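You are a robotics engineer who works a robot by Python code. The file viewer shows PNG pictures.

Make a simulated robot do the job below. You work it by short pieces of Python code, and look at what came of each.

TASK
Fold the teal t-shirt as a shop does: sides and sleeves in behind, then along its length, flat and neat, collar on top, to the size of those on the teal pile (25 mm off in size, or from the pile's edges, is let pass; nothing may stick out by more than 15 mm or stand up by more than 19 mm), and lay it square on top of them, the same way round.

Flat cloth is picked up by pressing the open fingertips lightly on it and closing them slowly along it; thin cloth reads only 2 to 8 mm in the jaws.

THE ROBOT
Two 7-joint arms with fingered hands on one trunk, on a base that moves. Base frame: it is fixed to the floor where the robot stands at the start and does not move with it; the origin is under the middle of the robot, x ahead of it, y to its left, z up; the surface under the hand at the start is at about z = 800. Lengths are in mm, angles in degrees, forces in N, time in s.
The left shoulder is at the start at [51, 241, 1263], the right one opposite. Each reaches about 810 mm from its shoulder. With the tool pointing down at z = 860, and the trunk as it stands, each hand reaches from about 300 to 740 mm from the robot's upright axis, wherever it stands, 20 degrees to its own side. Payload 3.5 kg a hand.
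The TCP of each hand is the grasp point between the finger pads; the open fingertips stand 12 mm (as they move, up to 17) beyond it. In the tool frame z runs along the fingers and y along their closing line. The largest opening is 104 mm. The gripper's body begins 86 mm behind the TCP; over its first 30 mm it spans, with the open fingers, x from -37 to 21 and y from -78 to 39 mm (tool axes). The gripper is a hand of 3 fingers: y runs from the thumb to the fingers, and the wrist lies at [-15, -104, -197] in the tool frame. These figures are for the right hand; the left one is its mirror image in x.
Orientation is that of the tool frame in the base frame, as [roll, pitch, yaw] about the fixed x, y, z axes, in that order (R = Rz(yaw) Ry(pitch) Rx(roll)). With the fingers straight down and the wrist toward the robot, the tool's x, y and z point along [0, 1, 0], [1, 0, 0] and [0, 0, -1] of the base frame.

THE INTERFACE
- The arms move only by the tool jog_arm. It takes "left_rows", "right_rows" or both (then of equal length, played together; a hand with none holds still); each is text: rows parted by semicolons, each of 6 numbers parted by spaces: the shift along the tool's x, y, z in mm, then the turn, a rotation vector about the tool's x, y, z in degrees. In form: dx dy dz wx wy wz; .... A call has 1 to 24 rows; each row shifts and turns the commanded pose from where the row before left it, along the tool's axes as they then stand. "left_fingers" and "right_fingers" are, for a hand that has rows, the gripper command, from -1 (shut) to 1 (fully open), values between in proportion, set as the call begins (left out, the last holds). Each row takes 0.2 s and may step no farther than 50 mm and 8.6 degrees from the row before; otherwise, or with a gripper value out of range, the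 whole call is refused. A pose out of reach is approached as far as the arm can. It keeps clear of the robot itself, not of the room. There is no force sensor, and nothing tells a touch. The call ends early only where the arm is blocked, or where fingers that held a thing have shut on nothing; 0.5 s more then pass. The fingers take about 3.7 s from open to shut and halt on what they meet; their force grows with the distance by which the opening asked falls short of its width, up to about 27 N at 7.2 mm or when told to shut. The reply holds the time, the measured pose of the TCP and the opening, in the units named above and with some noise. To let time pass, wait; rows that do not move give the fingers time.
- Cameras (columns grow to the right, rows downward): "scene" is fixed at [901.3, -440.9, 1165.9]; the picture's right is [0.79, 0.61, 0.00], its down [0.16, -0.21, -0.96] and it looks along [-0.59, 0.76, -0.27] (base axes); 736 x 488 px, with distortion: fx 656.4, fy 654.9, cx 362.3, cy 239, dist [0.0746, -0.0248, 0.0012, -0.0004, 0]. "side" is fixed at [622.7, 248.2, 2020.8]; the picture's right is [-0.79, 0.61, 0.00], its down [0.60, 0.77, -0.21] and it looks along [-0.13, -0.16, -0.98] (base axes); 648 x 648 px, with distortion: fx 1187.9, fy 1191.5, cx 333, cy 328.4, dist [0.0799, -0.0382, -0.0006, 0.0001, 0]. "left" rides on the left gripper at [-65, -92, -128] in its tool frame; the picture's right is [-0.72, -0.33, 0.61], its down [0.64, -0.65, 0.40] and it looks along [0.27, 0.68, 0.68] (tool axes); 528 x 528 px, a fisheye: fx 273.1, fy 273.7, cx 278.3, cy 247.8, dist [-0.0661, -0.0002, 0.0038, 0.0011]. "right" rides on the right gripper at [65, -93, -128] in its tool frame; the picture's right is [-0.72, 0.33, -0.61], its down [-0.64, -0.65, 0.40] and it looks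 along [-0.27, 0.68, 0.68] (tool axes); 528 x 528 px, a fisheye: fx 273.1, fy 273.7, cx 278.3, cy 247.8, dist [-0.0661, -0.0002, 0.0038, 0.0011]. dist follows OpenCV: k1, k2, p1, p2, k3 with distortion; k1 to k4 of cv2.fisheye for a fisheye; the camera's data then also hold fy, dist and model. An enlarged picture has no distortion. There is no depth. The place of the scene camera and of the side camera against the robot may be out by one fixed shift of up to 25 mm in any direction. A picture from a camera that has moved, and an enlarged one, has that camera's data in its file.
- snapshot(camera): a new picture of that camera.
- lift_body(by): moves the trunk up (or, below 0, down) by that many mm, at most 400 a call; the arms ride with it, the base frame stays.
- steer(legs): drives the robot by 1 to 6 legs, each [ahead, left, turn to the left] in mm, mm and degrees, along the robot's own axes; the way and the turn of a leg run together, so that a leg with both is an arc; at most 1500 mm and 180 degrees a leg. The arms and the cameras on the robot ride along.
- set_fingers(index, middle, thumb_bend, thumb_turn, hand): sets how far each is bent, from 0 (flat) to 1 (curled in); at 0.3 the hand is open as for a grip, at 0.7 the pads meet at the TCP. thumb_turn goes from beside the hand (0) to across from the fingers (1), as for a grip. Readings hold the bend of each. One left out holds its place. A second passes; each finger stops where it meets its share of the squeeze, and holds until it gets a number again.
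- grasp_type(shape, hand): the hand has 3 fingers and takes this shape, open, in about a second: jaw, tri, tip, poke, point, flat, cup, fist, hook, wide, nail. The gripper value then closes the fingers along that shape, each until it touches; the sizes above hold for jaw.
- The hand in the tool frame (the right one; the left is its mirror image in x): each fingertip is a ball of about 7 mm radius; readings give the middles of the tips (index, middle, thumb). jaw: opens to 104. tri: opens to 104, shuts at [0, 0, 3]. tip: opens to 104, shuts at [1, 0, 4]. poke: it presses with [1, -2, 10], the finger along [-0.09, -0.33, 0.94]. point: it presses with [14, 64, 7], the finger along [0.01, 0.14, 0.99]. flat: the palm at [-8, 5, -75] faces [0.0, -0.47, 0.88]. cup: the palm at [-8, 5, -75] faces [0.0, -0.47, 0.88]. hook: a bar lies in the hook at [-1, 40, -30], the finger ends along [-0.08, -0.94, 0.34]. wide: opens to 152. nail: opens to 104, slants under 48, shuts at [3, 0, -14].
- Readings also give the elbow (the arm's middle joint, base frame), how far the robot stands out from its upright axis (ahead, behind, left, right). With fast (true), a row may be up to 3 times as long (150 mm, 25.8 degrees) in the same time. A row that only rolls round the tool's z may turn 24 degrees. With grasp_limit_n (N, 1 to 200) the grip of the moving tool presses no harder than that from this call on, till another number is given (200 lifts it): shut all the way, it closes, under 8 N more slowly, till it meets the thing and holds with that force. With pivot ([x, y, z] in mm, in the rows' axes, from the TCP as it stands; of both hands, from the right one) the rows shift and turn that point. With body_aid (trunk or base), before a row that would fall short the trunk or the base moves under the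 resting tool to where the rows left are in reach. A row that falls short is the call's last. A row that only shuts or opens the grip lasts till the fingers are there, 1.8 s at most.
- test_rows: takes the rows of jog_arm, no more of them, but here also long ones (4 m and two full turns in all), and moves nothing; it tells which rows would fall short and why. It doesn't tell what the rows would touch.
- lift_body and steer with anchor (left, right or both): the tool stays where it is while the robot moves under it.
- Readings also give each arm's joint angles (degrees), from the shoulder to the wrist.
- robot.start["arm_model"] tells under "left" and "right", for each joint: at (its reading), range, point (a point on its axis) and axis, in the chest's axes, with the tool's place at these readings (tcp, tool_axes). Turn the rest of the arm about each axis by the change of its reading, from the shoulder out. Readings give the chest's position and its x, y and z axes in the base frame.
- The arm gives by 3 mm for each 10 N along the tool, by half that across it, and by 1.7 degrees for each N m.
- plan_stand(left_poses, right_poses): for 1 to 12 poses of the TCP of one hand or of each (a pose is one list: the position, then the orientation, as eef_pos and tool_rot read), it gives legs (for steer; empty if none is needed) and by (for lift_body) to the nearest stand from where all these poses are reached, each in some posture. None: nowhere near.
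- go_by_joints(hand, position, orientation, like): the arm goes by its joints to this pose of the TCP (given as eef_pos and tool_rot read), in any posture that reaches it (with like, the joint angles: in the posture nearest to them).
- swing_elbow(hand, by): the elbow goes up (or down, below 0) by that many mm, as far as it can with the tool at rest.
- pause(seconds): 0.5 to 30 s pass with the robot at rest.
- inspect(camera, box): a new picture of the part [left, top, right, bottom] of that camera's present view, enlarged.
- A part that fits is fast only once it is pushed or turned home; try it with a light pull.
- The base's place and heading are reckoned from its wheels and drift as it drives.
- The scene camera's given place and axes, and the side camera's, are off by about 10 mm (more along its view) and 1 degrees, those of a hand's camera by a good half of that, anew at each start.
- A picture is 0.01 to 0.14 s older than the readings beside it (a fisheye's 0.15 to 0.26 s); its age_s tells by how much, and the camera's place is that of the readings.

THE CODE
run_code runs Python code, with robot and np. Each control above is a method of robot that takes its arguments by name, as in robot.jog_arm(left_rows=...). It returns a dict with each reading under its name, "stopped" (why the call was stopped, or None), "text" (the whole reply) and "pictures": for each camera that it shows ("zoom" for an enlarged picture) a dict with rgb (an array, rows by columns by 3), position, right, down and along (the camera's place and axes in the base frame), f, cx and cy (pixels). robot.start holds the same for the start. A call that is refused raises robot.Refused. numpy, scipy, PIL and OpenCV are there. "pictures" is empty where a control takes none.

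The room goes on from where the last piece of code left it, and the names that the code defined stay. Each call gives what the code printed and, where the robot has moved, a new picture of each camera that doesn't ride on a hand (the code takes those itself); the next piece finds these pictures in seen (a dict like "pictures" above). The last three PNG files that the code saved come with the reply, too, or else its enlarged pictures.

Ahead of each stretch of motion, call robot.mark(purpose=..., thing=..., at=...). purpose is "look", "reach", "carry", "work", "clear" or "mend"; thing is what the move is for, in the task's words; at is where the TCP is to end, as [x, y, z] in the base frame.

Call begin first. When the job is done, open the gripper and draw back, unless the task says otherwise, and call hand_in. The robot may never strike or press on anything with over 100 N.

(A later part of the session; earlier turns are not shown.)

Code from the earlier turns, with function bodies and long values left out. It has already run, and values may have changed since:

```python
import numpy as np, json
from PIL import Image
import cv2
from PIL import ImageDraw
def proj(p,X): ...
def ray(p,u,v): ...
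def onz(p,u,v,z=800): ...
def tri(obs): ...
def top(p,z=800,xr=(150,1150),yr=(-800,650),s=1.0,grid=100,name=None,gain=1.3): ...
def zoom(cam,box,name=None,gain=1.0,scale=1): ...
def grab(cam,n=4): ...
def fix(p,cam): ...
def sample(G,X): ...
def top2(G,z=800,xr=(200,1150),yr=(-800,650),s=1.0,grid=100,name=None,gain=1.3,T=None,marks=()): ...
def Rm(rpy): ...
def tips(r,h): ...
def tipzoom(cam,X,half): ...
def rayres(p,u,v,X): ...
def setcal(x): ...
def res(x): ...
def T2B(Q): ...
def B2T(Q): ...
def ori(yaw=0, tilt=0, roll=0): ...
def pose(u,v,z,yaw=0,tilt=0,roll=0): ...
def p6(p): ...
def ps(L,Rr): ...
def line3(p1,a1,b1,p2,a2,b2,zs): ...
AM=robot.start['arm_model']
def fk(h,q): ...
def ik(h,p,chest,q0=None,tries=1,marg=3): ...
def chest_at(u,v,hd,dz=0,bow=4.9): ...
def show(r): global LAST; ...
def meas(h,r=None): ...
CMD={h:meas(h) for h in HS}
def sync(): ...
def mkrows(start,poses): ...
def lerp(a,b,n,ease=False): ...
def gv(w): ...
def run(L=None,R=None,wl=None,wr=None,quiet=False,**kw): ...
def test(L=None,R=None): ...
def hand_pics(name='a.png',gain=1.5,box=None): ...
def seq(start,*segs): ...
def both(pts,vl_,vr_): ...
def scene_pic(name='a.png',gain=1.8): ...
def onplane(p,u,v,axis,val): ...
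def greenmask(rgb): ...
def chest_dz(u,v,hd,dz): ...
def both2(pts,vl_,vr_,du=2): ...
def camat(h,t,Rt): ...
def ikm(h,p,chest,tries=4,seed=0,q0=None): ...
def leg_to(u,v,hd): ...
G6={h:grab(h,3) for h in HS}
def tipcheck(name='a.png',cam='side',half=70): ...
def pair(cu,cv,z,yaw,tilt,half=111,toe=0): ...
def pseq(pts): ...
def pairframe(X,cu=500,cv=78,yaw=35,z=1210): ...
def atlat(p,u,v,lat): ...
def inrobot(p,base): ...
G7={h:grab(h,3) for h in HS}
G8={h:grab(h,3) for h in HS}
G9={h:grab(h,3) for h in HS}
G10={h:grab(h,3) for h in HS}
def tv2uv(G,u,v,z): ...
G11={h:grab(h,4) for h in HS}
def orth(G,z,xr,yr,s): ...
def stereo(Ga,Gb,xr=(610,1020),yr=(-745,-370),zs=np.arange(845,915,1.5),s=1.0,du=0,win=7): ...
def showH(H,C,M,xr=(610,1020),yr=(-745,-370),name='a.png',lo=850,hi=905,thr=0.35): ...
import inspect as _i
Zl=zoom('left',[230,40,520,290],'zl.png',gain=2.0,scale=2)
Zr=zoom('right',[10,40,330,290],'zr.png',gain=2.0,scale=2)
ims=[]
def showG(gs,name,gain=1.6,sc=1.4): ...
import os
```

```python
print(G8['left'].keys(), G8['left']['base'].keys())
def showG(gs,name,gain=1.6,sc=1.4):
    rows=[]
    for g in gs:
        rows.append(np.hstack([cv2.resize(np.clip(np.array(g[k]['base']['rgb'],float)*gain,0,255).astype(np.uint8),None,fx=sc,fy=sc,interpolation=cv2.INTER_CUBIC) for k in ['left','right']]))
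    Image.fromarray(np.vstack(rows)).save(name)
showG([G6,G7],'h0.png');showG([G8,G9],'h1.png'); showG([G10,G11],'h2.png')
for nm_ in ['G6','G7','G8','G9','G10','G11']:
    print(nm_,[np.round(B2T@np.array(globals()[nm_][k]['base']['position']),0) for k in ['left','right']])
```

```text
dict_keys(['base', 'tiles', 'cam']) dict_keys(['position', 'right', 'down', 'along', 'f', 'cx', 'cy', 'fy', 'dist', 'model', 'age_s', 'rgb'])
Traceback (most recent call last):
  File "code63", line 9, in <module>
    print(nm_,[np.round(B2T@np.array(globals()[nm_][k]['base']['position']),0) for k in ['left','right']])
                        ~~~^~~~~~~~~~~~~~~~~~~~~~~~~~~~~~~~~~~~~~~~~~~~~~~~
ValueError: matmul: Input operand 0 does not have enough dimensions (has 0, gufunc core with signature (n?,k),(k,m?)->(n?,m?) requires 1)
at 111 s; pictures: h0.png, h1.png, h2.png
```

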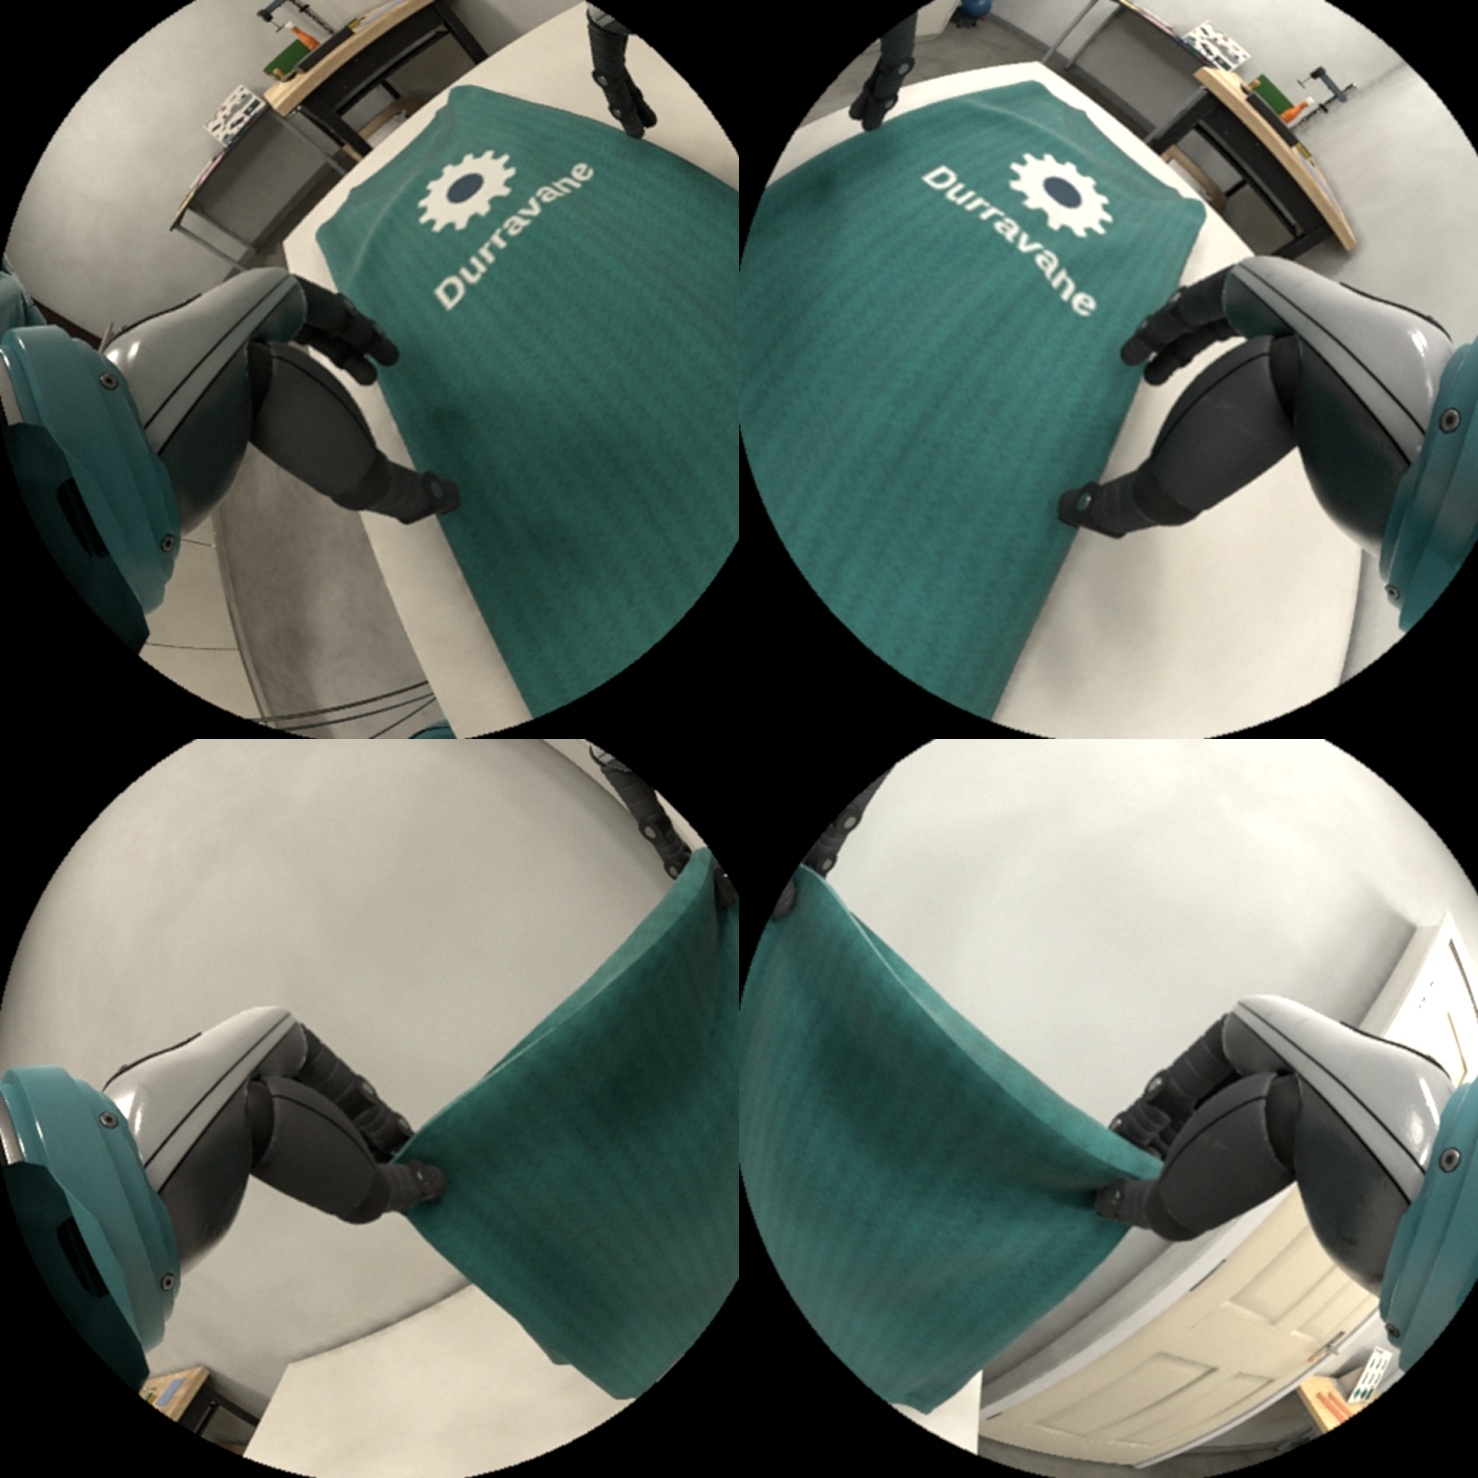

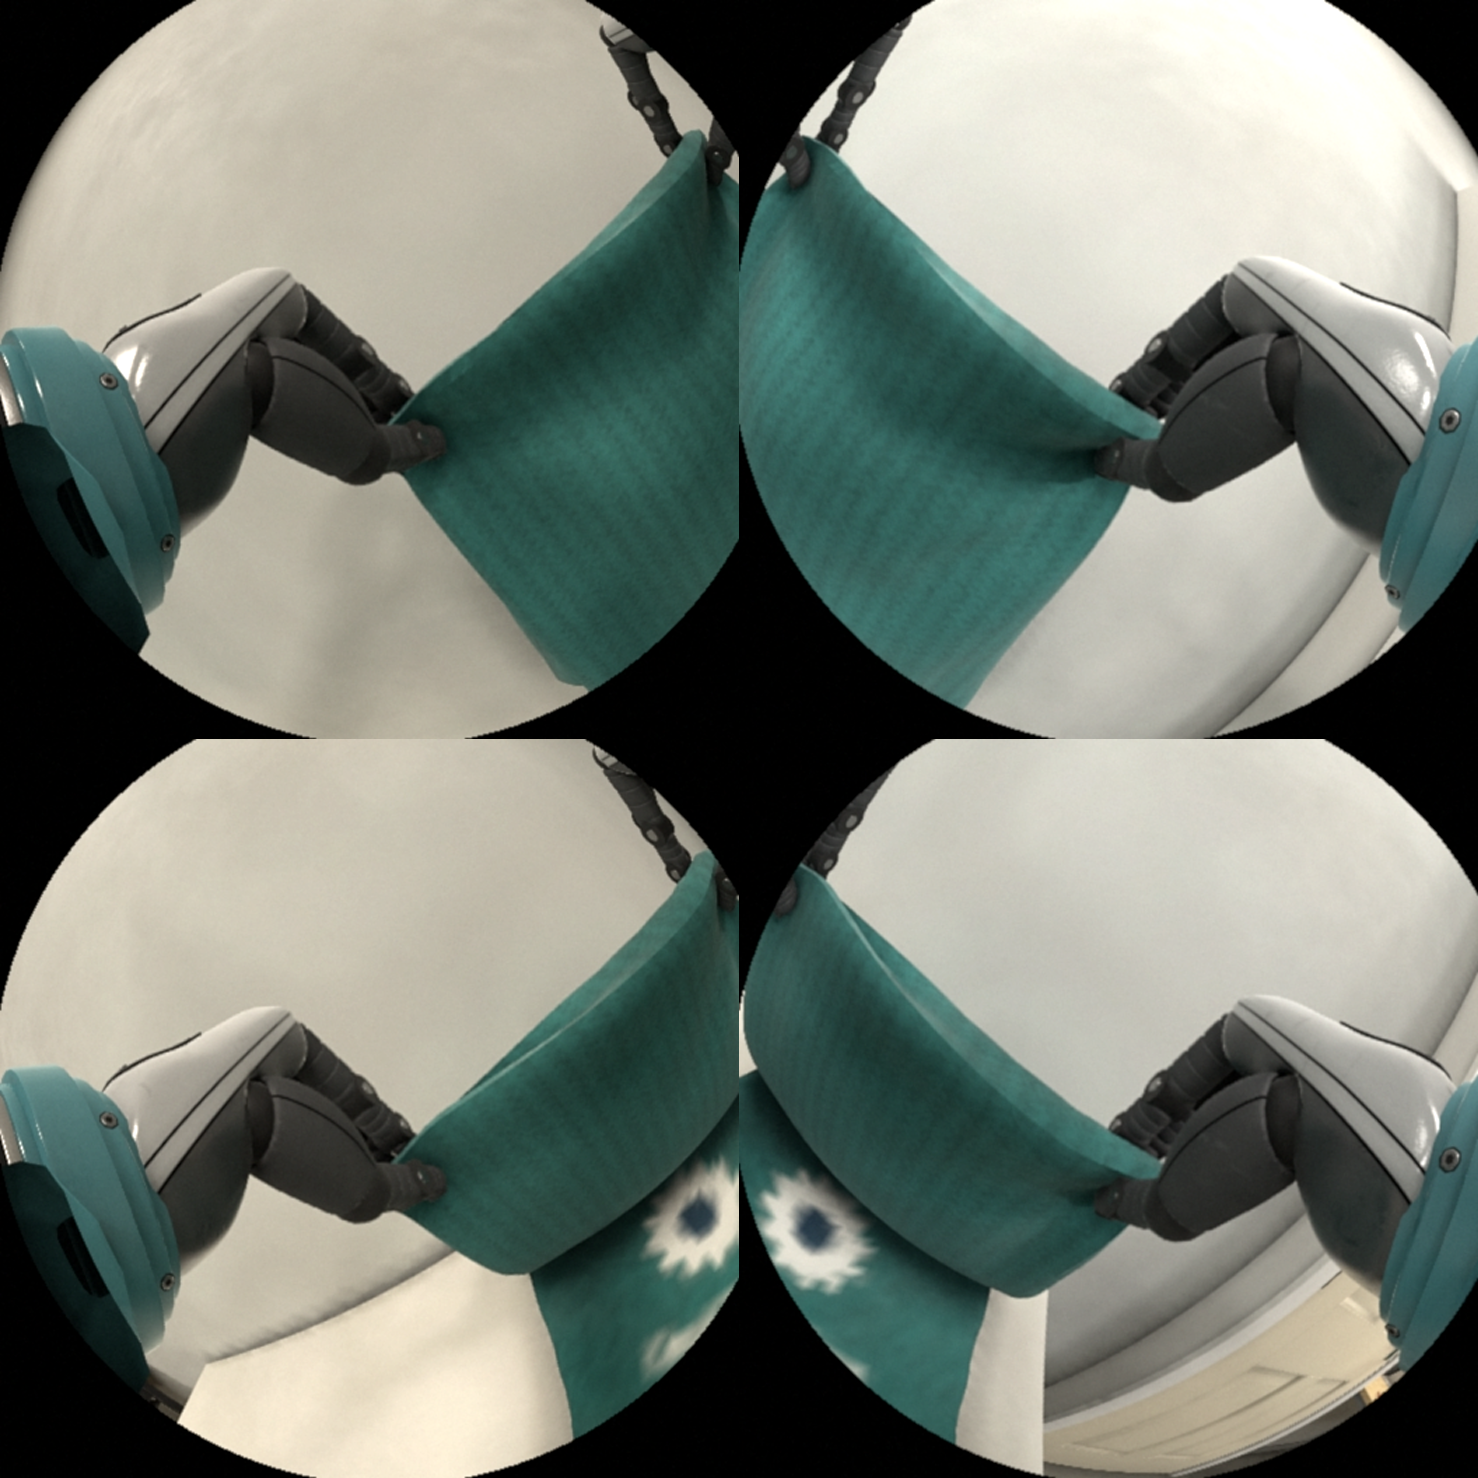

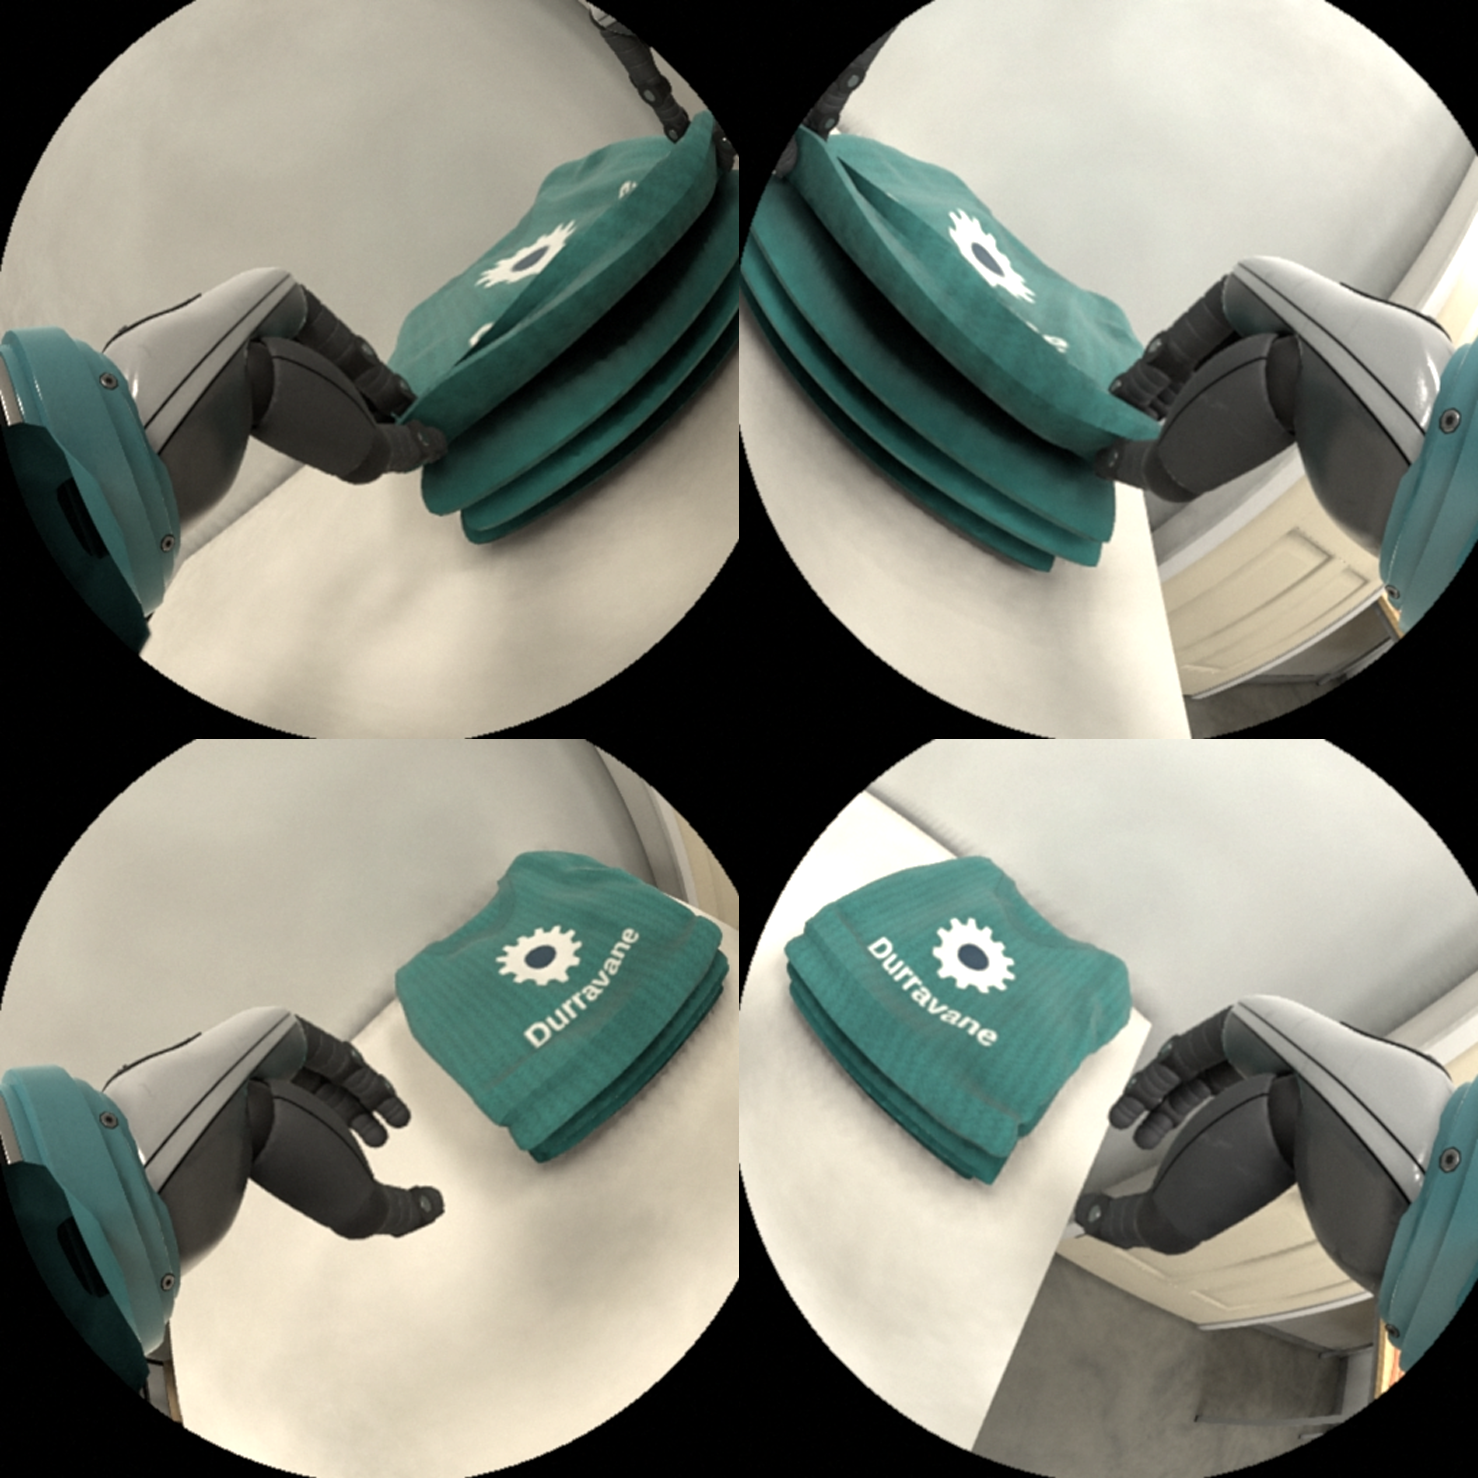

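```python
print(B2T, T2B)
print(np.round(T2B(np.array([800,-400,860.])),1))
print(Zl.keys() if isinstance(Zl,dict) else type(Zl))
print(CMD['left'])
print(AM['right'].keys() if isinstance(AM,dict) else AM)
for h in ['left','right']:
    print(h,[j['range'] for j in AM[h]['joints']] if 'joints' in AM[h] else AM[h])
print(chest_dz(118,-530,-0.6,-110))
for dz in [-50,-110,-170,-230,-300]:
    print(dz,chest_dz(118,-530,-0.6,dz)[0])
print(ikm('left',pose(865,-405,865,-55,55),chest_dz(118,-530,-0.6,-110)))
```

```text
<function B2T at 0x7fa1a6cd7f60> <function T2B at 0x7fa1a6cf8680>
[ 832.8 -326.3  860. ]
dict_keys(['position', 'right', 'down', 'along', 'f', 'cx', 'cy', 'age_s', 'rgb'])
(array([ 825.58093343, -246.60925035,  855.        ]), array([[ 7.05005644e-01,  6.26187928e-01,  3.32950027e-01],
       [ 7.09201694e-01, -6.22483036e-01, -3.30980101e-01],
       [-2.77555756e-17,  4.69471563e-01, -8.82947593e-01]]))
dict_keys(['at', 'range', 'point', 'axis', 'slides', 'tcp', 'tool_axes'])
left {'at': [17.59, 57.59, 12.5, 142.32, 60.04, -104.12, 38.03], 'range': [[-66.0, 170.0], [-23.0, 147.0], [-147.0, 147.0], [2.0, 144.0], [-164.0, 164.0], [-115.0, 115.0], [-172.0, 172.0]], 'point': [[20.0, 173.5, 0.0], [20.0, 240.5, 0.0], [34.7, 316.9, -46.2], [94.0, 498.5, -140.6], [153.0, 462.7, -77.3], [230.0, 349.7, 53.5], [266.7, 349.7, 12.5]], 'axis': [[0.0, -1.0, 0.0], [0.9532, 0.0, 0.3022], [-0.162, -0.8443, 0.5109], [0.4554, -0.5232, -0.7203], [-0.4069, 0.5973, -0.6911], [-0.4586, -0.7879, -0.4109], [-0.6669, -0.0005, 0.7452]], 'slides': [False, False, False, False, False, False, False], 'tcp': [350.7, 334.7, -134.2], 'tool_axes': [[-0.0006, 1.0, 0.0002], [0.9965, 0.0006, 0.0841], [0.0841, 0.0002, -0.9965]]}
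right {'at': [72.69, 34.98, -71.57, 123.18, 40.37, -97.46, 76.44], 'range': [[-66.0, 170.0], [-23.0, 147.0], [-147.0, 147.0], [2.0, 144.0], [-164.0, 164.0], [-115.0, 115.0], [-172.0, 172.0]], 'point': [[20.0, -173.5, 0.0], [20.0, -240.5, 0.0], [90.8, -292.4, -22.1], [273.5, -391.1, -69.5], [309.6, -306.8, -50.9], [325.7, -124.2, -3.4], [362.4, -124.2, -44.4]], 'axis': [[0.0, -1.0, 0.0], [-0.2976, 0.0, -0.9547], [0.7822, -0.5733, -0.2438], [0.1093, -0.259, 0.9597], [0.0853, 0.9643, 0.2506], [0.7248, -0.2326, 0.6485], [0.6668, 0.0001, -0.7452]], 'slides': [False, False, False, False, False, False, False], 'tcp': [446.4, -109.1, -191.2], 'tool_axes': [[-0.0015, 1.0, -0.0012], [0.9965, 0.0016, 0.0841], [0.0841, -0.0011, -0.9965]]}
(array([ 224.23987893, -512.49787528, 1154.4       ]), array([[ 0.98319775, -0.079677  ,  0.16423688],
       [ 0.0785881 ,  0.99682073,  0.01312764],
       [-0.1647607 ,  0.        ,  0.98633357]]))
-50 [ 208.78751345 -513.73300021 1214.4       ]
-110 [ 224.23987893 -512.49787528 1154.4       ]
-170 [ 239.58000872 -511.27172147 1094.4       ]
-230 [ 254.778702   -510.05687284 1034.4       ]
-300 [ 272.29317058 -508.65692169  964.4       ]
(np.float64(25.3), array([ 74,  13, -88,  11,  17,  58,  59]), array([ 472, -255, 1023]))
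at 111 s; pictures: none, as the robot has not moved
```

```python
for dz in [-110,-200]:
  ch=chest_dz(118,-530,-0.6,dz)
  for uu in [870,900]:
    for yaw,tl in [(35,55),(45,55),(55,55),(40,45),(55,45)]:
        a=ikm('left',pose(uu,-410,865,-yaw,tl),ch); b=ikm('right',pose(uu,-705,868,yaw,tl),ch)
        f=lambda a:(None if a is None else (float(a[0]),a[1].tolist(),a[2].tolist()))
        print(dz,uu,yaw,tl,f(a),f(b))
def lines_on(Z,lines,name,gain=1.8):
    im=Image.fromarray(np.clip(np.array(Z['rgb'],float)*gain,0,255).astype(np.uint8)); sc=2
    im=im.resize((im.width*sc,im.height*sc),Image.BICUBIC); d=ImageDraw.Draw(im)
    for pts,col,lab in lines:
        q=[tuple(np.array(proj(Z,T2B(np.array(p,float)))).ravel()[:2]*sc) for p in pts]
        d.line(q,fill=col,width=1); d.text(q[-1],lab,fill=col)
    im.save(name)
for Z,vv,nm_ in [(Zl,-398,'a.png'),(Zr,-718,'b.png')]:
    ls=[([(700,vv,z),(980,vv,z)][::-1],'yellow',str(z)) for z in [850,870,890]]+[([(u_,vv,840),(u_,vv,900)],'red',str(u_)) for u_ in [750,800,850,900,950]]
    lines_on(Z,ls,nm_)
```

```text
-110 870 35 55 (0.0, [62, 20, -60, 43, 11, 24, 42], [440, -211, 985]) (0.0, [55, 5, 6, 37, 100, -44, -103], [428, -805, 961])
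-110 870 45 55 (3.5, [72, 11, -78, 12, 15, 50, 54], [470, -265, 1018]) (11.7, [68, 9, -3, 11, 113, -57, -115], [463, -821, 1021])
-110 870 55 55 (28.6, [75, 12, -91, 11, 20, 57, 59], [473, -258, 1024]) (37.8, [70, 11, -5, 11, 110, -64, -111], [465, -828, 1028])
-110 870 40 45 (0.0, [68, 22, -65, 42, -15, 23, 73], [454, -205, 1011]) (0.0, [60, 10, -5, 34, 93, -46, -89], [443, -821, 986])
-110 870 55 45 (19.3, [78, 12, -91, 11, 7, 52, 69], [480, -260, 1041]) (28.6, [73, 11, -12, 11, 105, -60, -103], [472, -826, 1044])
-110 900 35 55 (4.7, [71, 7, -59, 12, 4, 39, 49], [471, -280, 1018]) (11.1, [68, 6, 7, 11, 109, -46, -119], [466, -807, 1021])
-110 900 45 55 (26.7, [74, 10, -84, 11, 20, 47, 54], [474, -270, 1024]) (34.5, [70, 9, -7, 11, 116, -53, -114], [467, -817, 1027])
-110 900 55 55 (51.4, [76, 11, -92, 11, 21, 54, 59], [476, -262, 1030]) (60.2, [71, 11, -22, 11, 126, -59, -112], [468, -824, 1033])
-110 900 40 45 (6.7, [77, 9, -87, 12, 12, 37, 64], [480, -276, 1038]) (14.1, [72, 7, 0, 11, 97, -46, -104], [474, -811, 1041])
-110 900 55 45 (42.9, [80, 11, -100, 11, 17, 50, 68], [482, -264, 1045]) (51.7, [74, 11, -25, 11, 117, -56, -103], [475, -822, 1048])
-200 870 35 55 (0.0, [67, 33, -58, 72, 6, 5, 53], [446, -149, 913]) (0.0, [52, 16, -12, 68, 91, -33, -66], [421, -853, 851])
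-200 870 45 55 (0.0, [73, 32, -66, 60, -3, 22, 67], [463, -153, 936]) (0.0, [59, 13, -3, 54, 95, -51, -79], [447, -839, 874])
-200 870 55 55 (0.0, [77, 26, -63, 41, -15, 44, 76], [483, -186, 946]) (0.0, [72, 11, 4, 29, 95, -67, -93], [485, -835, 932])
-200 870 40 45 (0.0, [85, 37, -84, 69, 0, 7, 77], [471, -136, 982]) (0.0, [59, 20, -18, 64, 85, -41, -55], [442, -869, 881])
-200 870 55 45 (0.0, [83, 28, -71, 46, -24, 38, 90], [488, -175, 971]) (0.0, [73, 14, -8, 36, 92, -64, -80], [484, -845, 936])
-200 900 35 55 (0.0, [71, 28, -60, 59, -1, 11, 60], [467, -174, 924]) (0.0, [59, 12, -9, 55, 95, -36, -76], [448, -834, 874])
-200 900 45 55 (0.0, [76, 24, -63, 44, -10, 31, 71], [484, -192, 943]) (0.0, [69, 9, 2, 35, 95, -54, -90], [479, -825, 917])
-200 900 55 55 (7.4, [86, 13, -88, 11, 12, 57, 69], [511, -255, 974]) (17.6, [82, 12, -13, 11, 113, -64, -102], [502, -832, 977])
-200 900 40 45 (0.0, [85, 30, -79, 55, -14, 14, 88], [487, -168, 977]) (0.0, [67, 16, -16, 50, 88, -43, -65], [468, -848, 908])
-200 900 55 45 (2.6, [90, 12, -87, 12, -4, 54, 80], [516, -256, 993]) (12.6, [86, 12, -19, 11, 106, -62, -94], [507, -830, 995])
at 111 s; pictures: a.png, b.png
```

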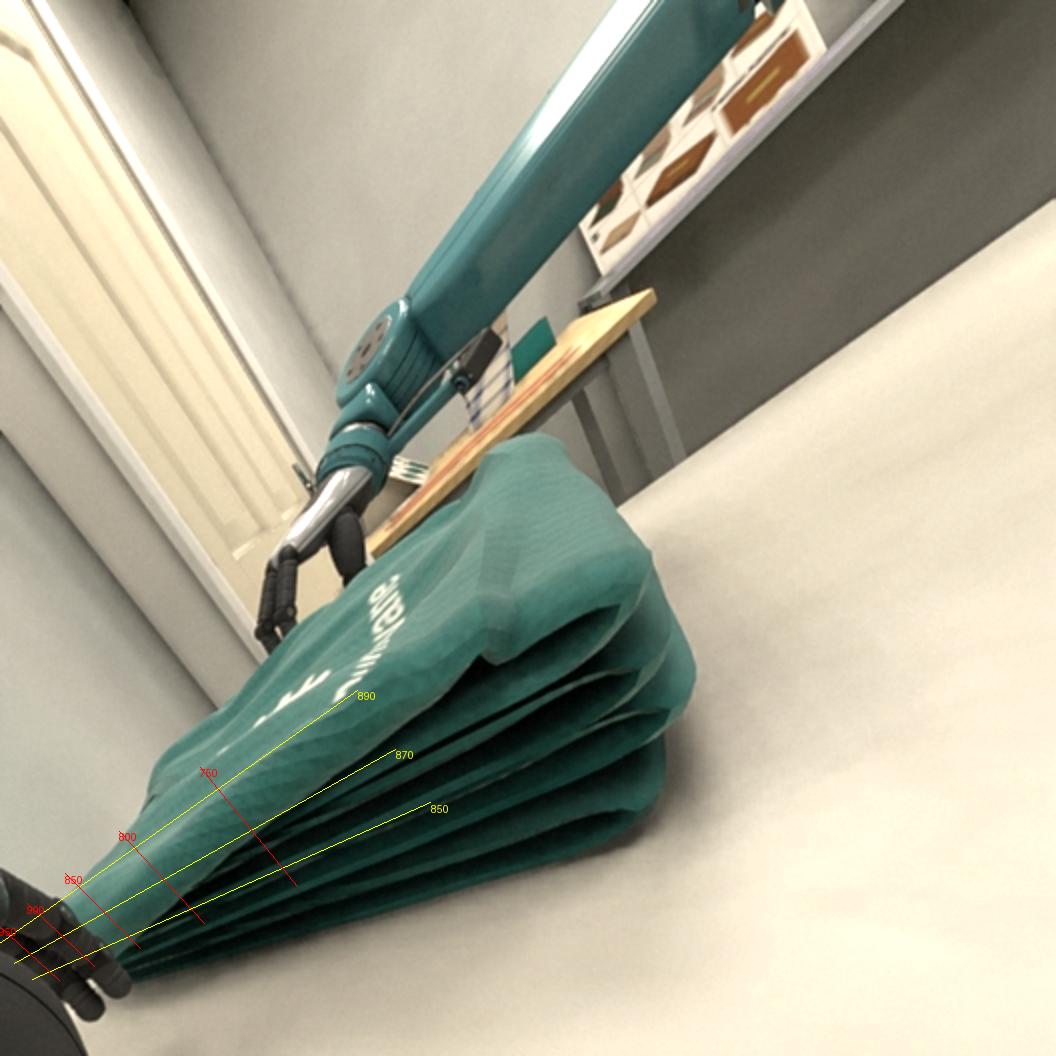

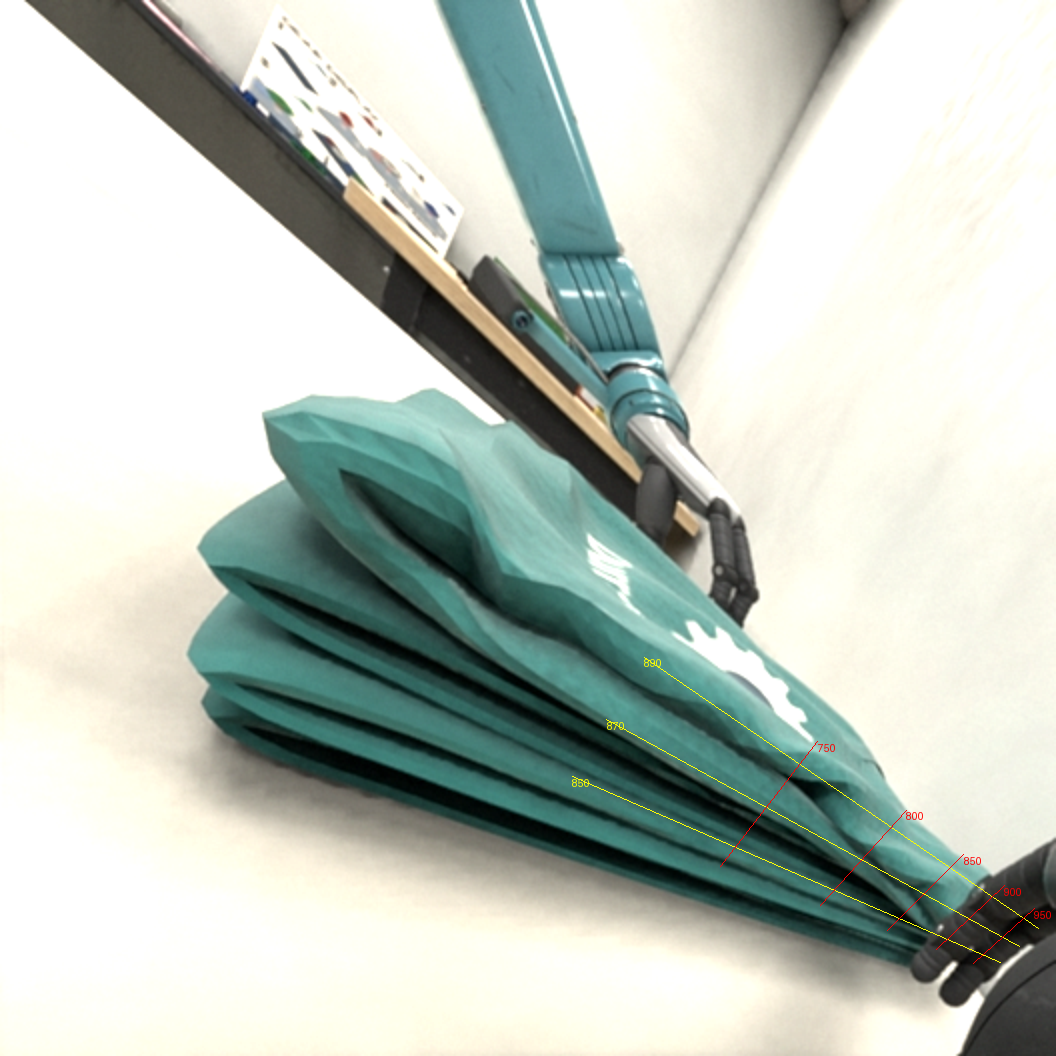

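```python
def by_thumb(u,v,z,yaw,tilt,w,roll=0):
    p,Rr=pose(u,v,z,yaw,tilt,roll)
    return (p-Rr@np.array([0,-(w/2+8),3.0]),Rr)
def Tof(p): return np.round(B2T(p[0]),1)
YA,TI,W=38,55,62
l1=by_thumb(836,-384,838,-YA,TI,W); r1=by_thumb(836,-738,838,YA,TI,W)
l2=by_thumb(858,-409,838,-YA,TI,W); r2=by_thumb(858,-709,838,YA,TI,W)
l3=by_thumb(860,-412,866,-YA,TI,W); r3=by_thumb(860,-706,866,YA,TI,W)
print([Tof(x) for x in (l1,l2,l3,r1,r2,r3)])
for h,p in (('left',l2),('right',r2)):
    s=-1 if h=='left' else 1
    print(h,'cam',np.round(B2T(p[0]+p[1]@np.array([65*s,-92,-128]))),'wrist',np.round(B2T(p[0]+p[1]@np.array([-15*s,-104,-197]))))
L=seq(CMD['left'],(l1,6,1),(l2,2),(l3,2)); R=seq(CMD['right'],(r1,6,1),(r2,2),(r3,2))
print(test(L,R))
```

```text
[array([ 851.7, -396.3,  871.7]), array([ 873.7, -421.3,  871.7]), array([ 875.7, -424.3,  899.7]), array([ 851.7, -725.7,  871.7]), array([ 873.7, -696.7,  871.7]), array([ 875.7, -693.7,  899.7])]
left cam [ 709. -375.  870.] wrist [ 709. -273.  899.]
right cam [ 709. -743.  870.] wrist [ 709. -845.  899.]
every row is in reach
left fingertips at the last pose, as now bent (base frame): [[922.0, -358.0, 917.0], [931.0, -344.0, 917.0], [899.0, -337.0, 875.0]]
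right fingertips at the last pose, as now bent (base frame): [[943.0, -595.0, 917.0], [955.0, -608.0, 917.0], [925.0, -620.0, 876.0]]
None
at 111 s; pictures: scene, side
```

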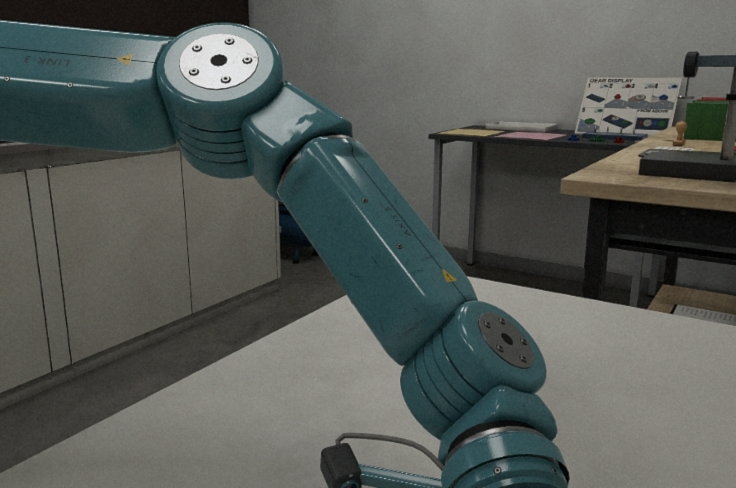

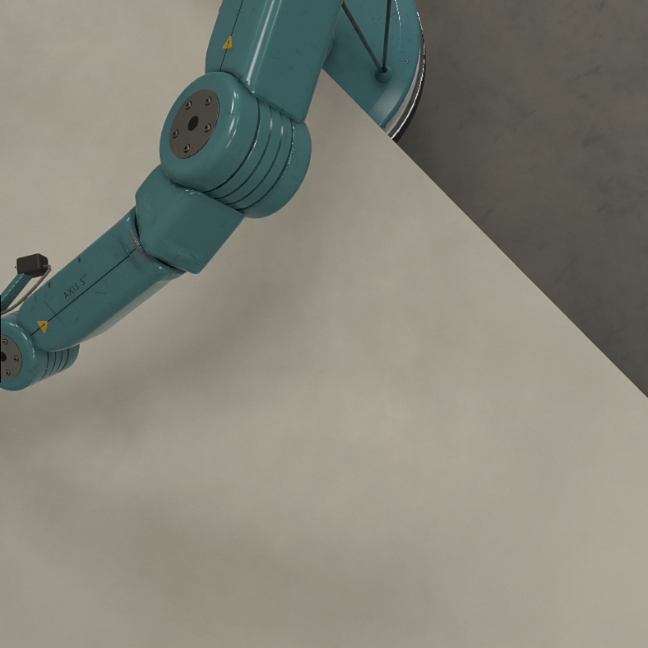

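```python
robot.mark(purpose='mend',thing='teal t-shirt: side edges of the collar half',at=[float(x) for x in l3[0]])
L=seq(CMD['left'],(l1,6,1)); R=seq(CMD['right'],(r1,6,1))
r=run(L,R,wl=W,wr=W)
G12=hand_pics('a.png',gain=1.6)
Zl=zoom('left',[180,170,400,390],'zl.png',gain=2.2,scale=2)
Zr=zoom('right',[150,170,370,390],'zr.png',gain=2.2,scale=2)
```

```text
left T [ 851.8 -396.4  870.8] rot [125.0, 0.0, 57.1] w 60.7 q [71.3, 30.5, -87.9, 52.8, 50.9, 29.3, 23.7] elb [ 449. -165. 1020.] tips [[-6.1, 38.2, 4.0], [11.8, 38.6, 3.9], [-0.1, -38.9, 2.9]]
right T [ 851.2 -725.6  871.3] rot [125.2, -0.1, 133.2] w 60.5 q [51.5, 15.3, -12.2, 44.7, 117.9, -41.9, -99.4] elb [ 412. -848.  951.] tips [[6.1, 37.9, 4.3], [-10.8, 37.5, 4.4], [0.0, -39.1, 3.4]]
stopped None t 113.4 base [165.6, -516.8, 4.6] chest [ 182. -530. 1154.] bow 9.9 [-249.0, 505.0]
at 113 s; pictures: scene, side, a.png, zl.png, zr.png
```

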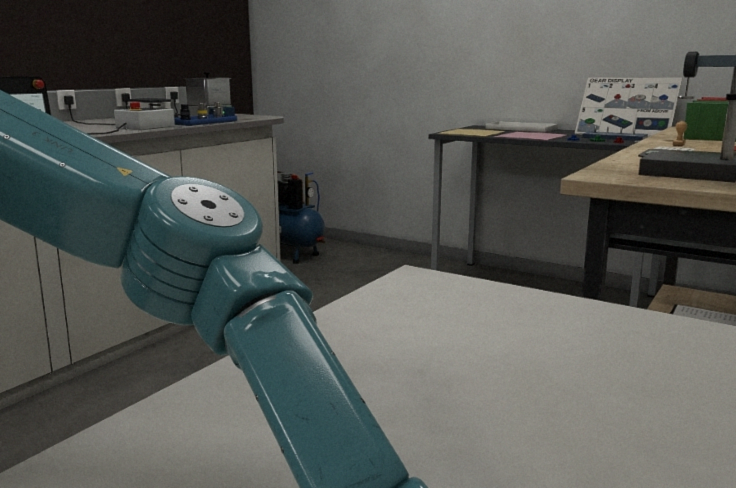

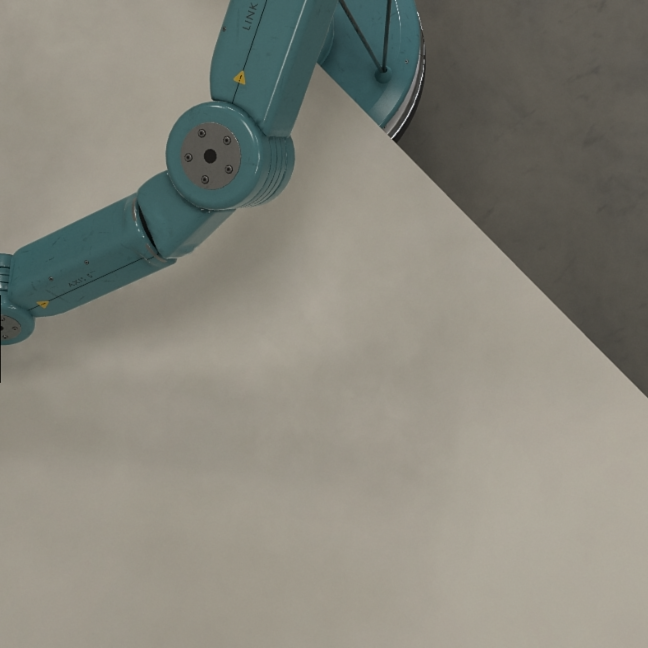

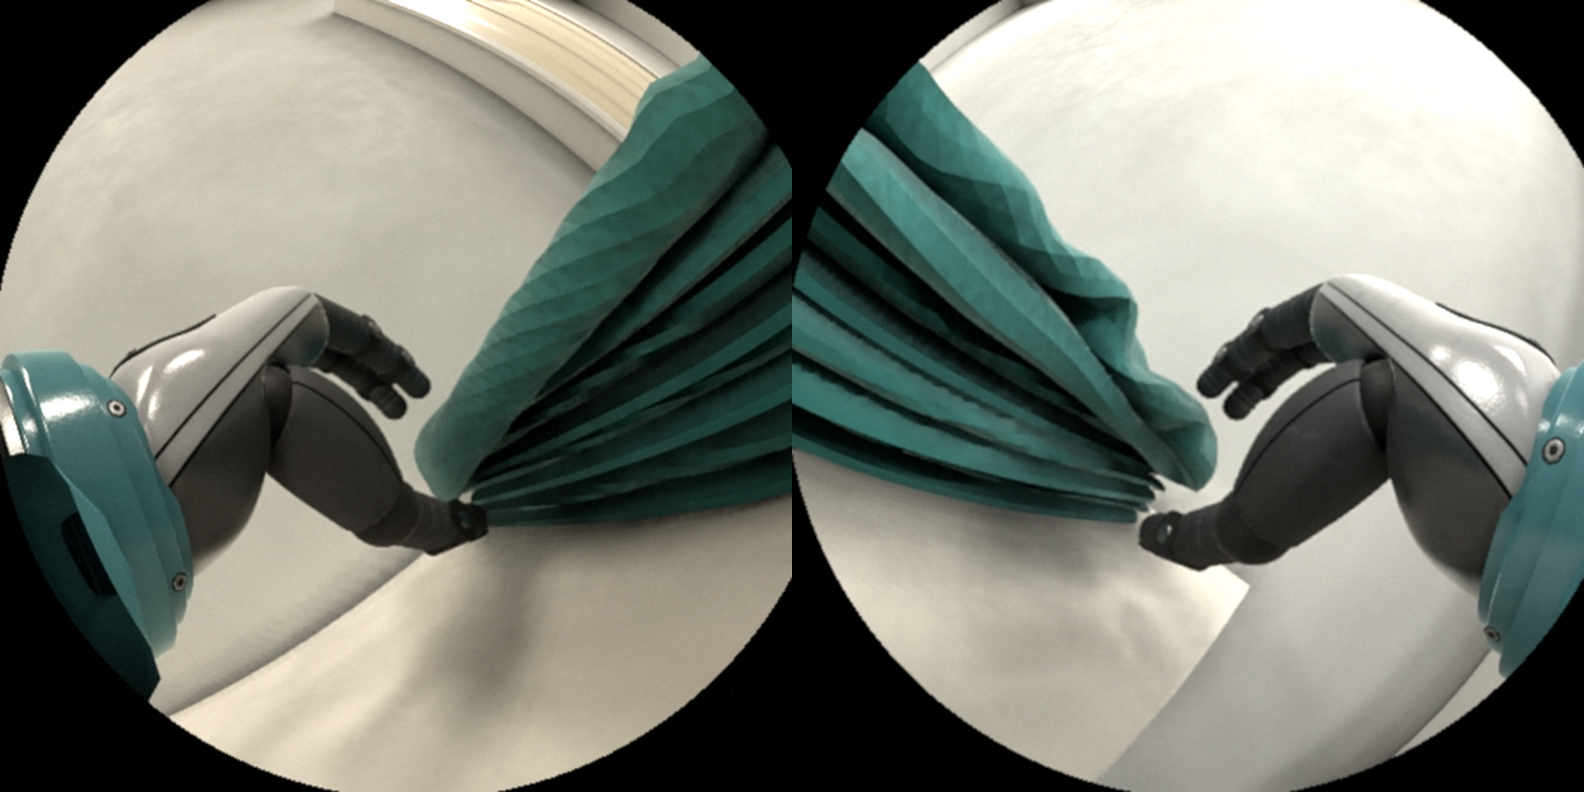

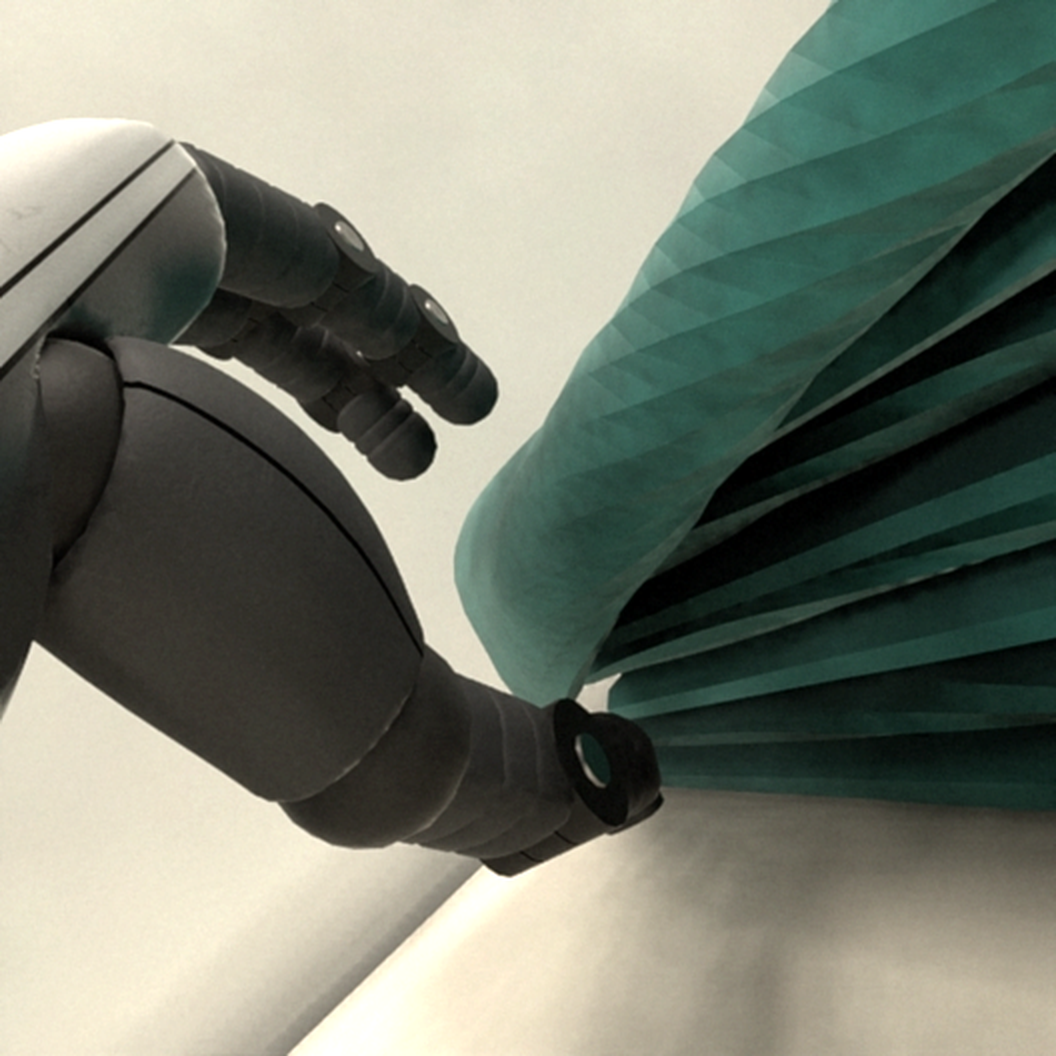

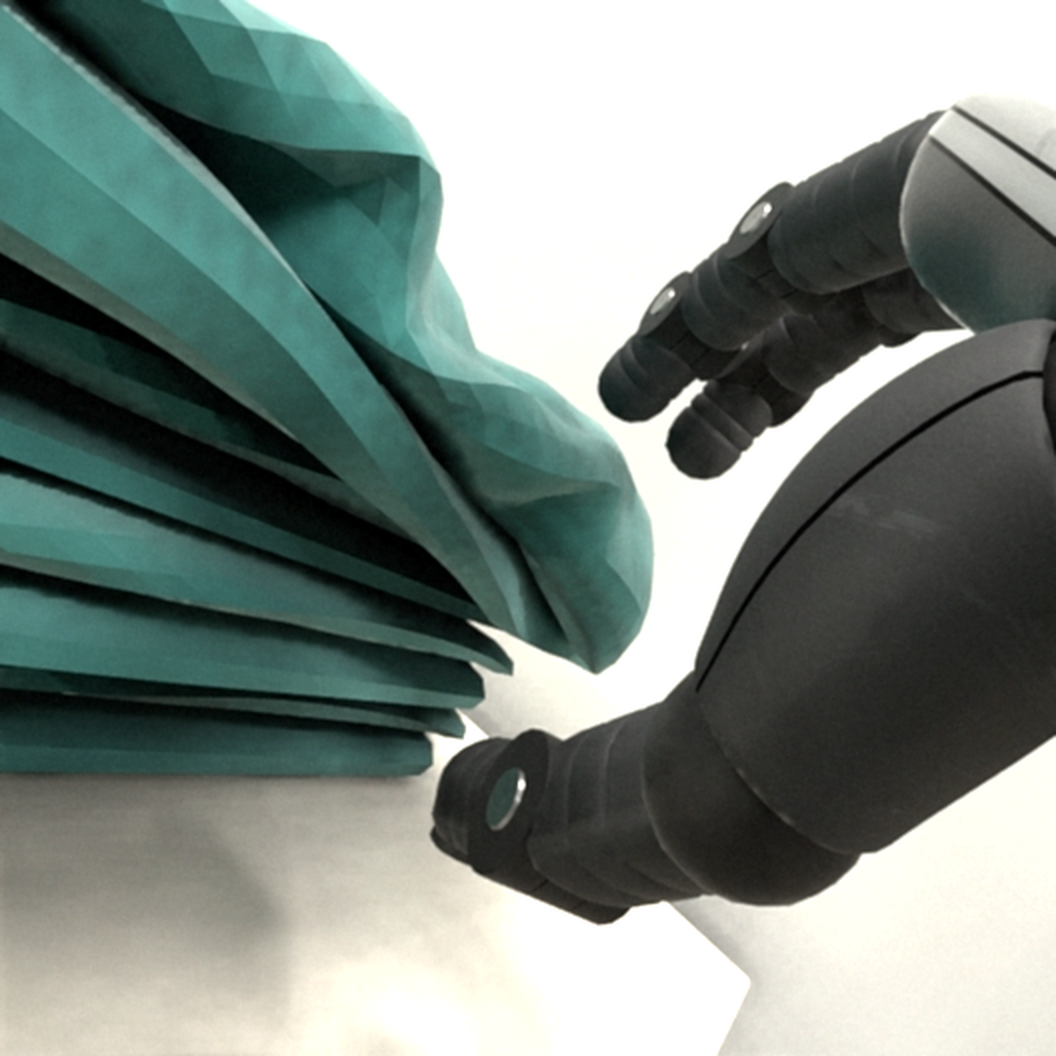

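```python
for Z,vs,nm_ in [(Zl,[-440,-420,-400,-380],'a.png'),(Zr,[-680,-700,-720,-740],'b.png')]:
    ls=[([(865,vs[-1],z),(865,vs[0],z)],'yellow',str(z)) for z in [820,840,860,880,900]]+[([(865,v_,820),(865,v_,905)],'red',str(v_)) for v_ in vs]
    lines_on(Z,ls,nm_,gain=2.0)
```

```text
at 113 s; pictures: a.png, b.png
```

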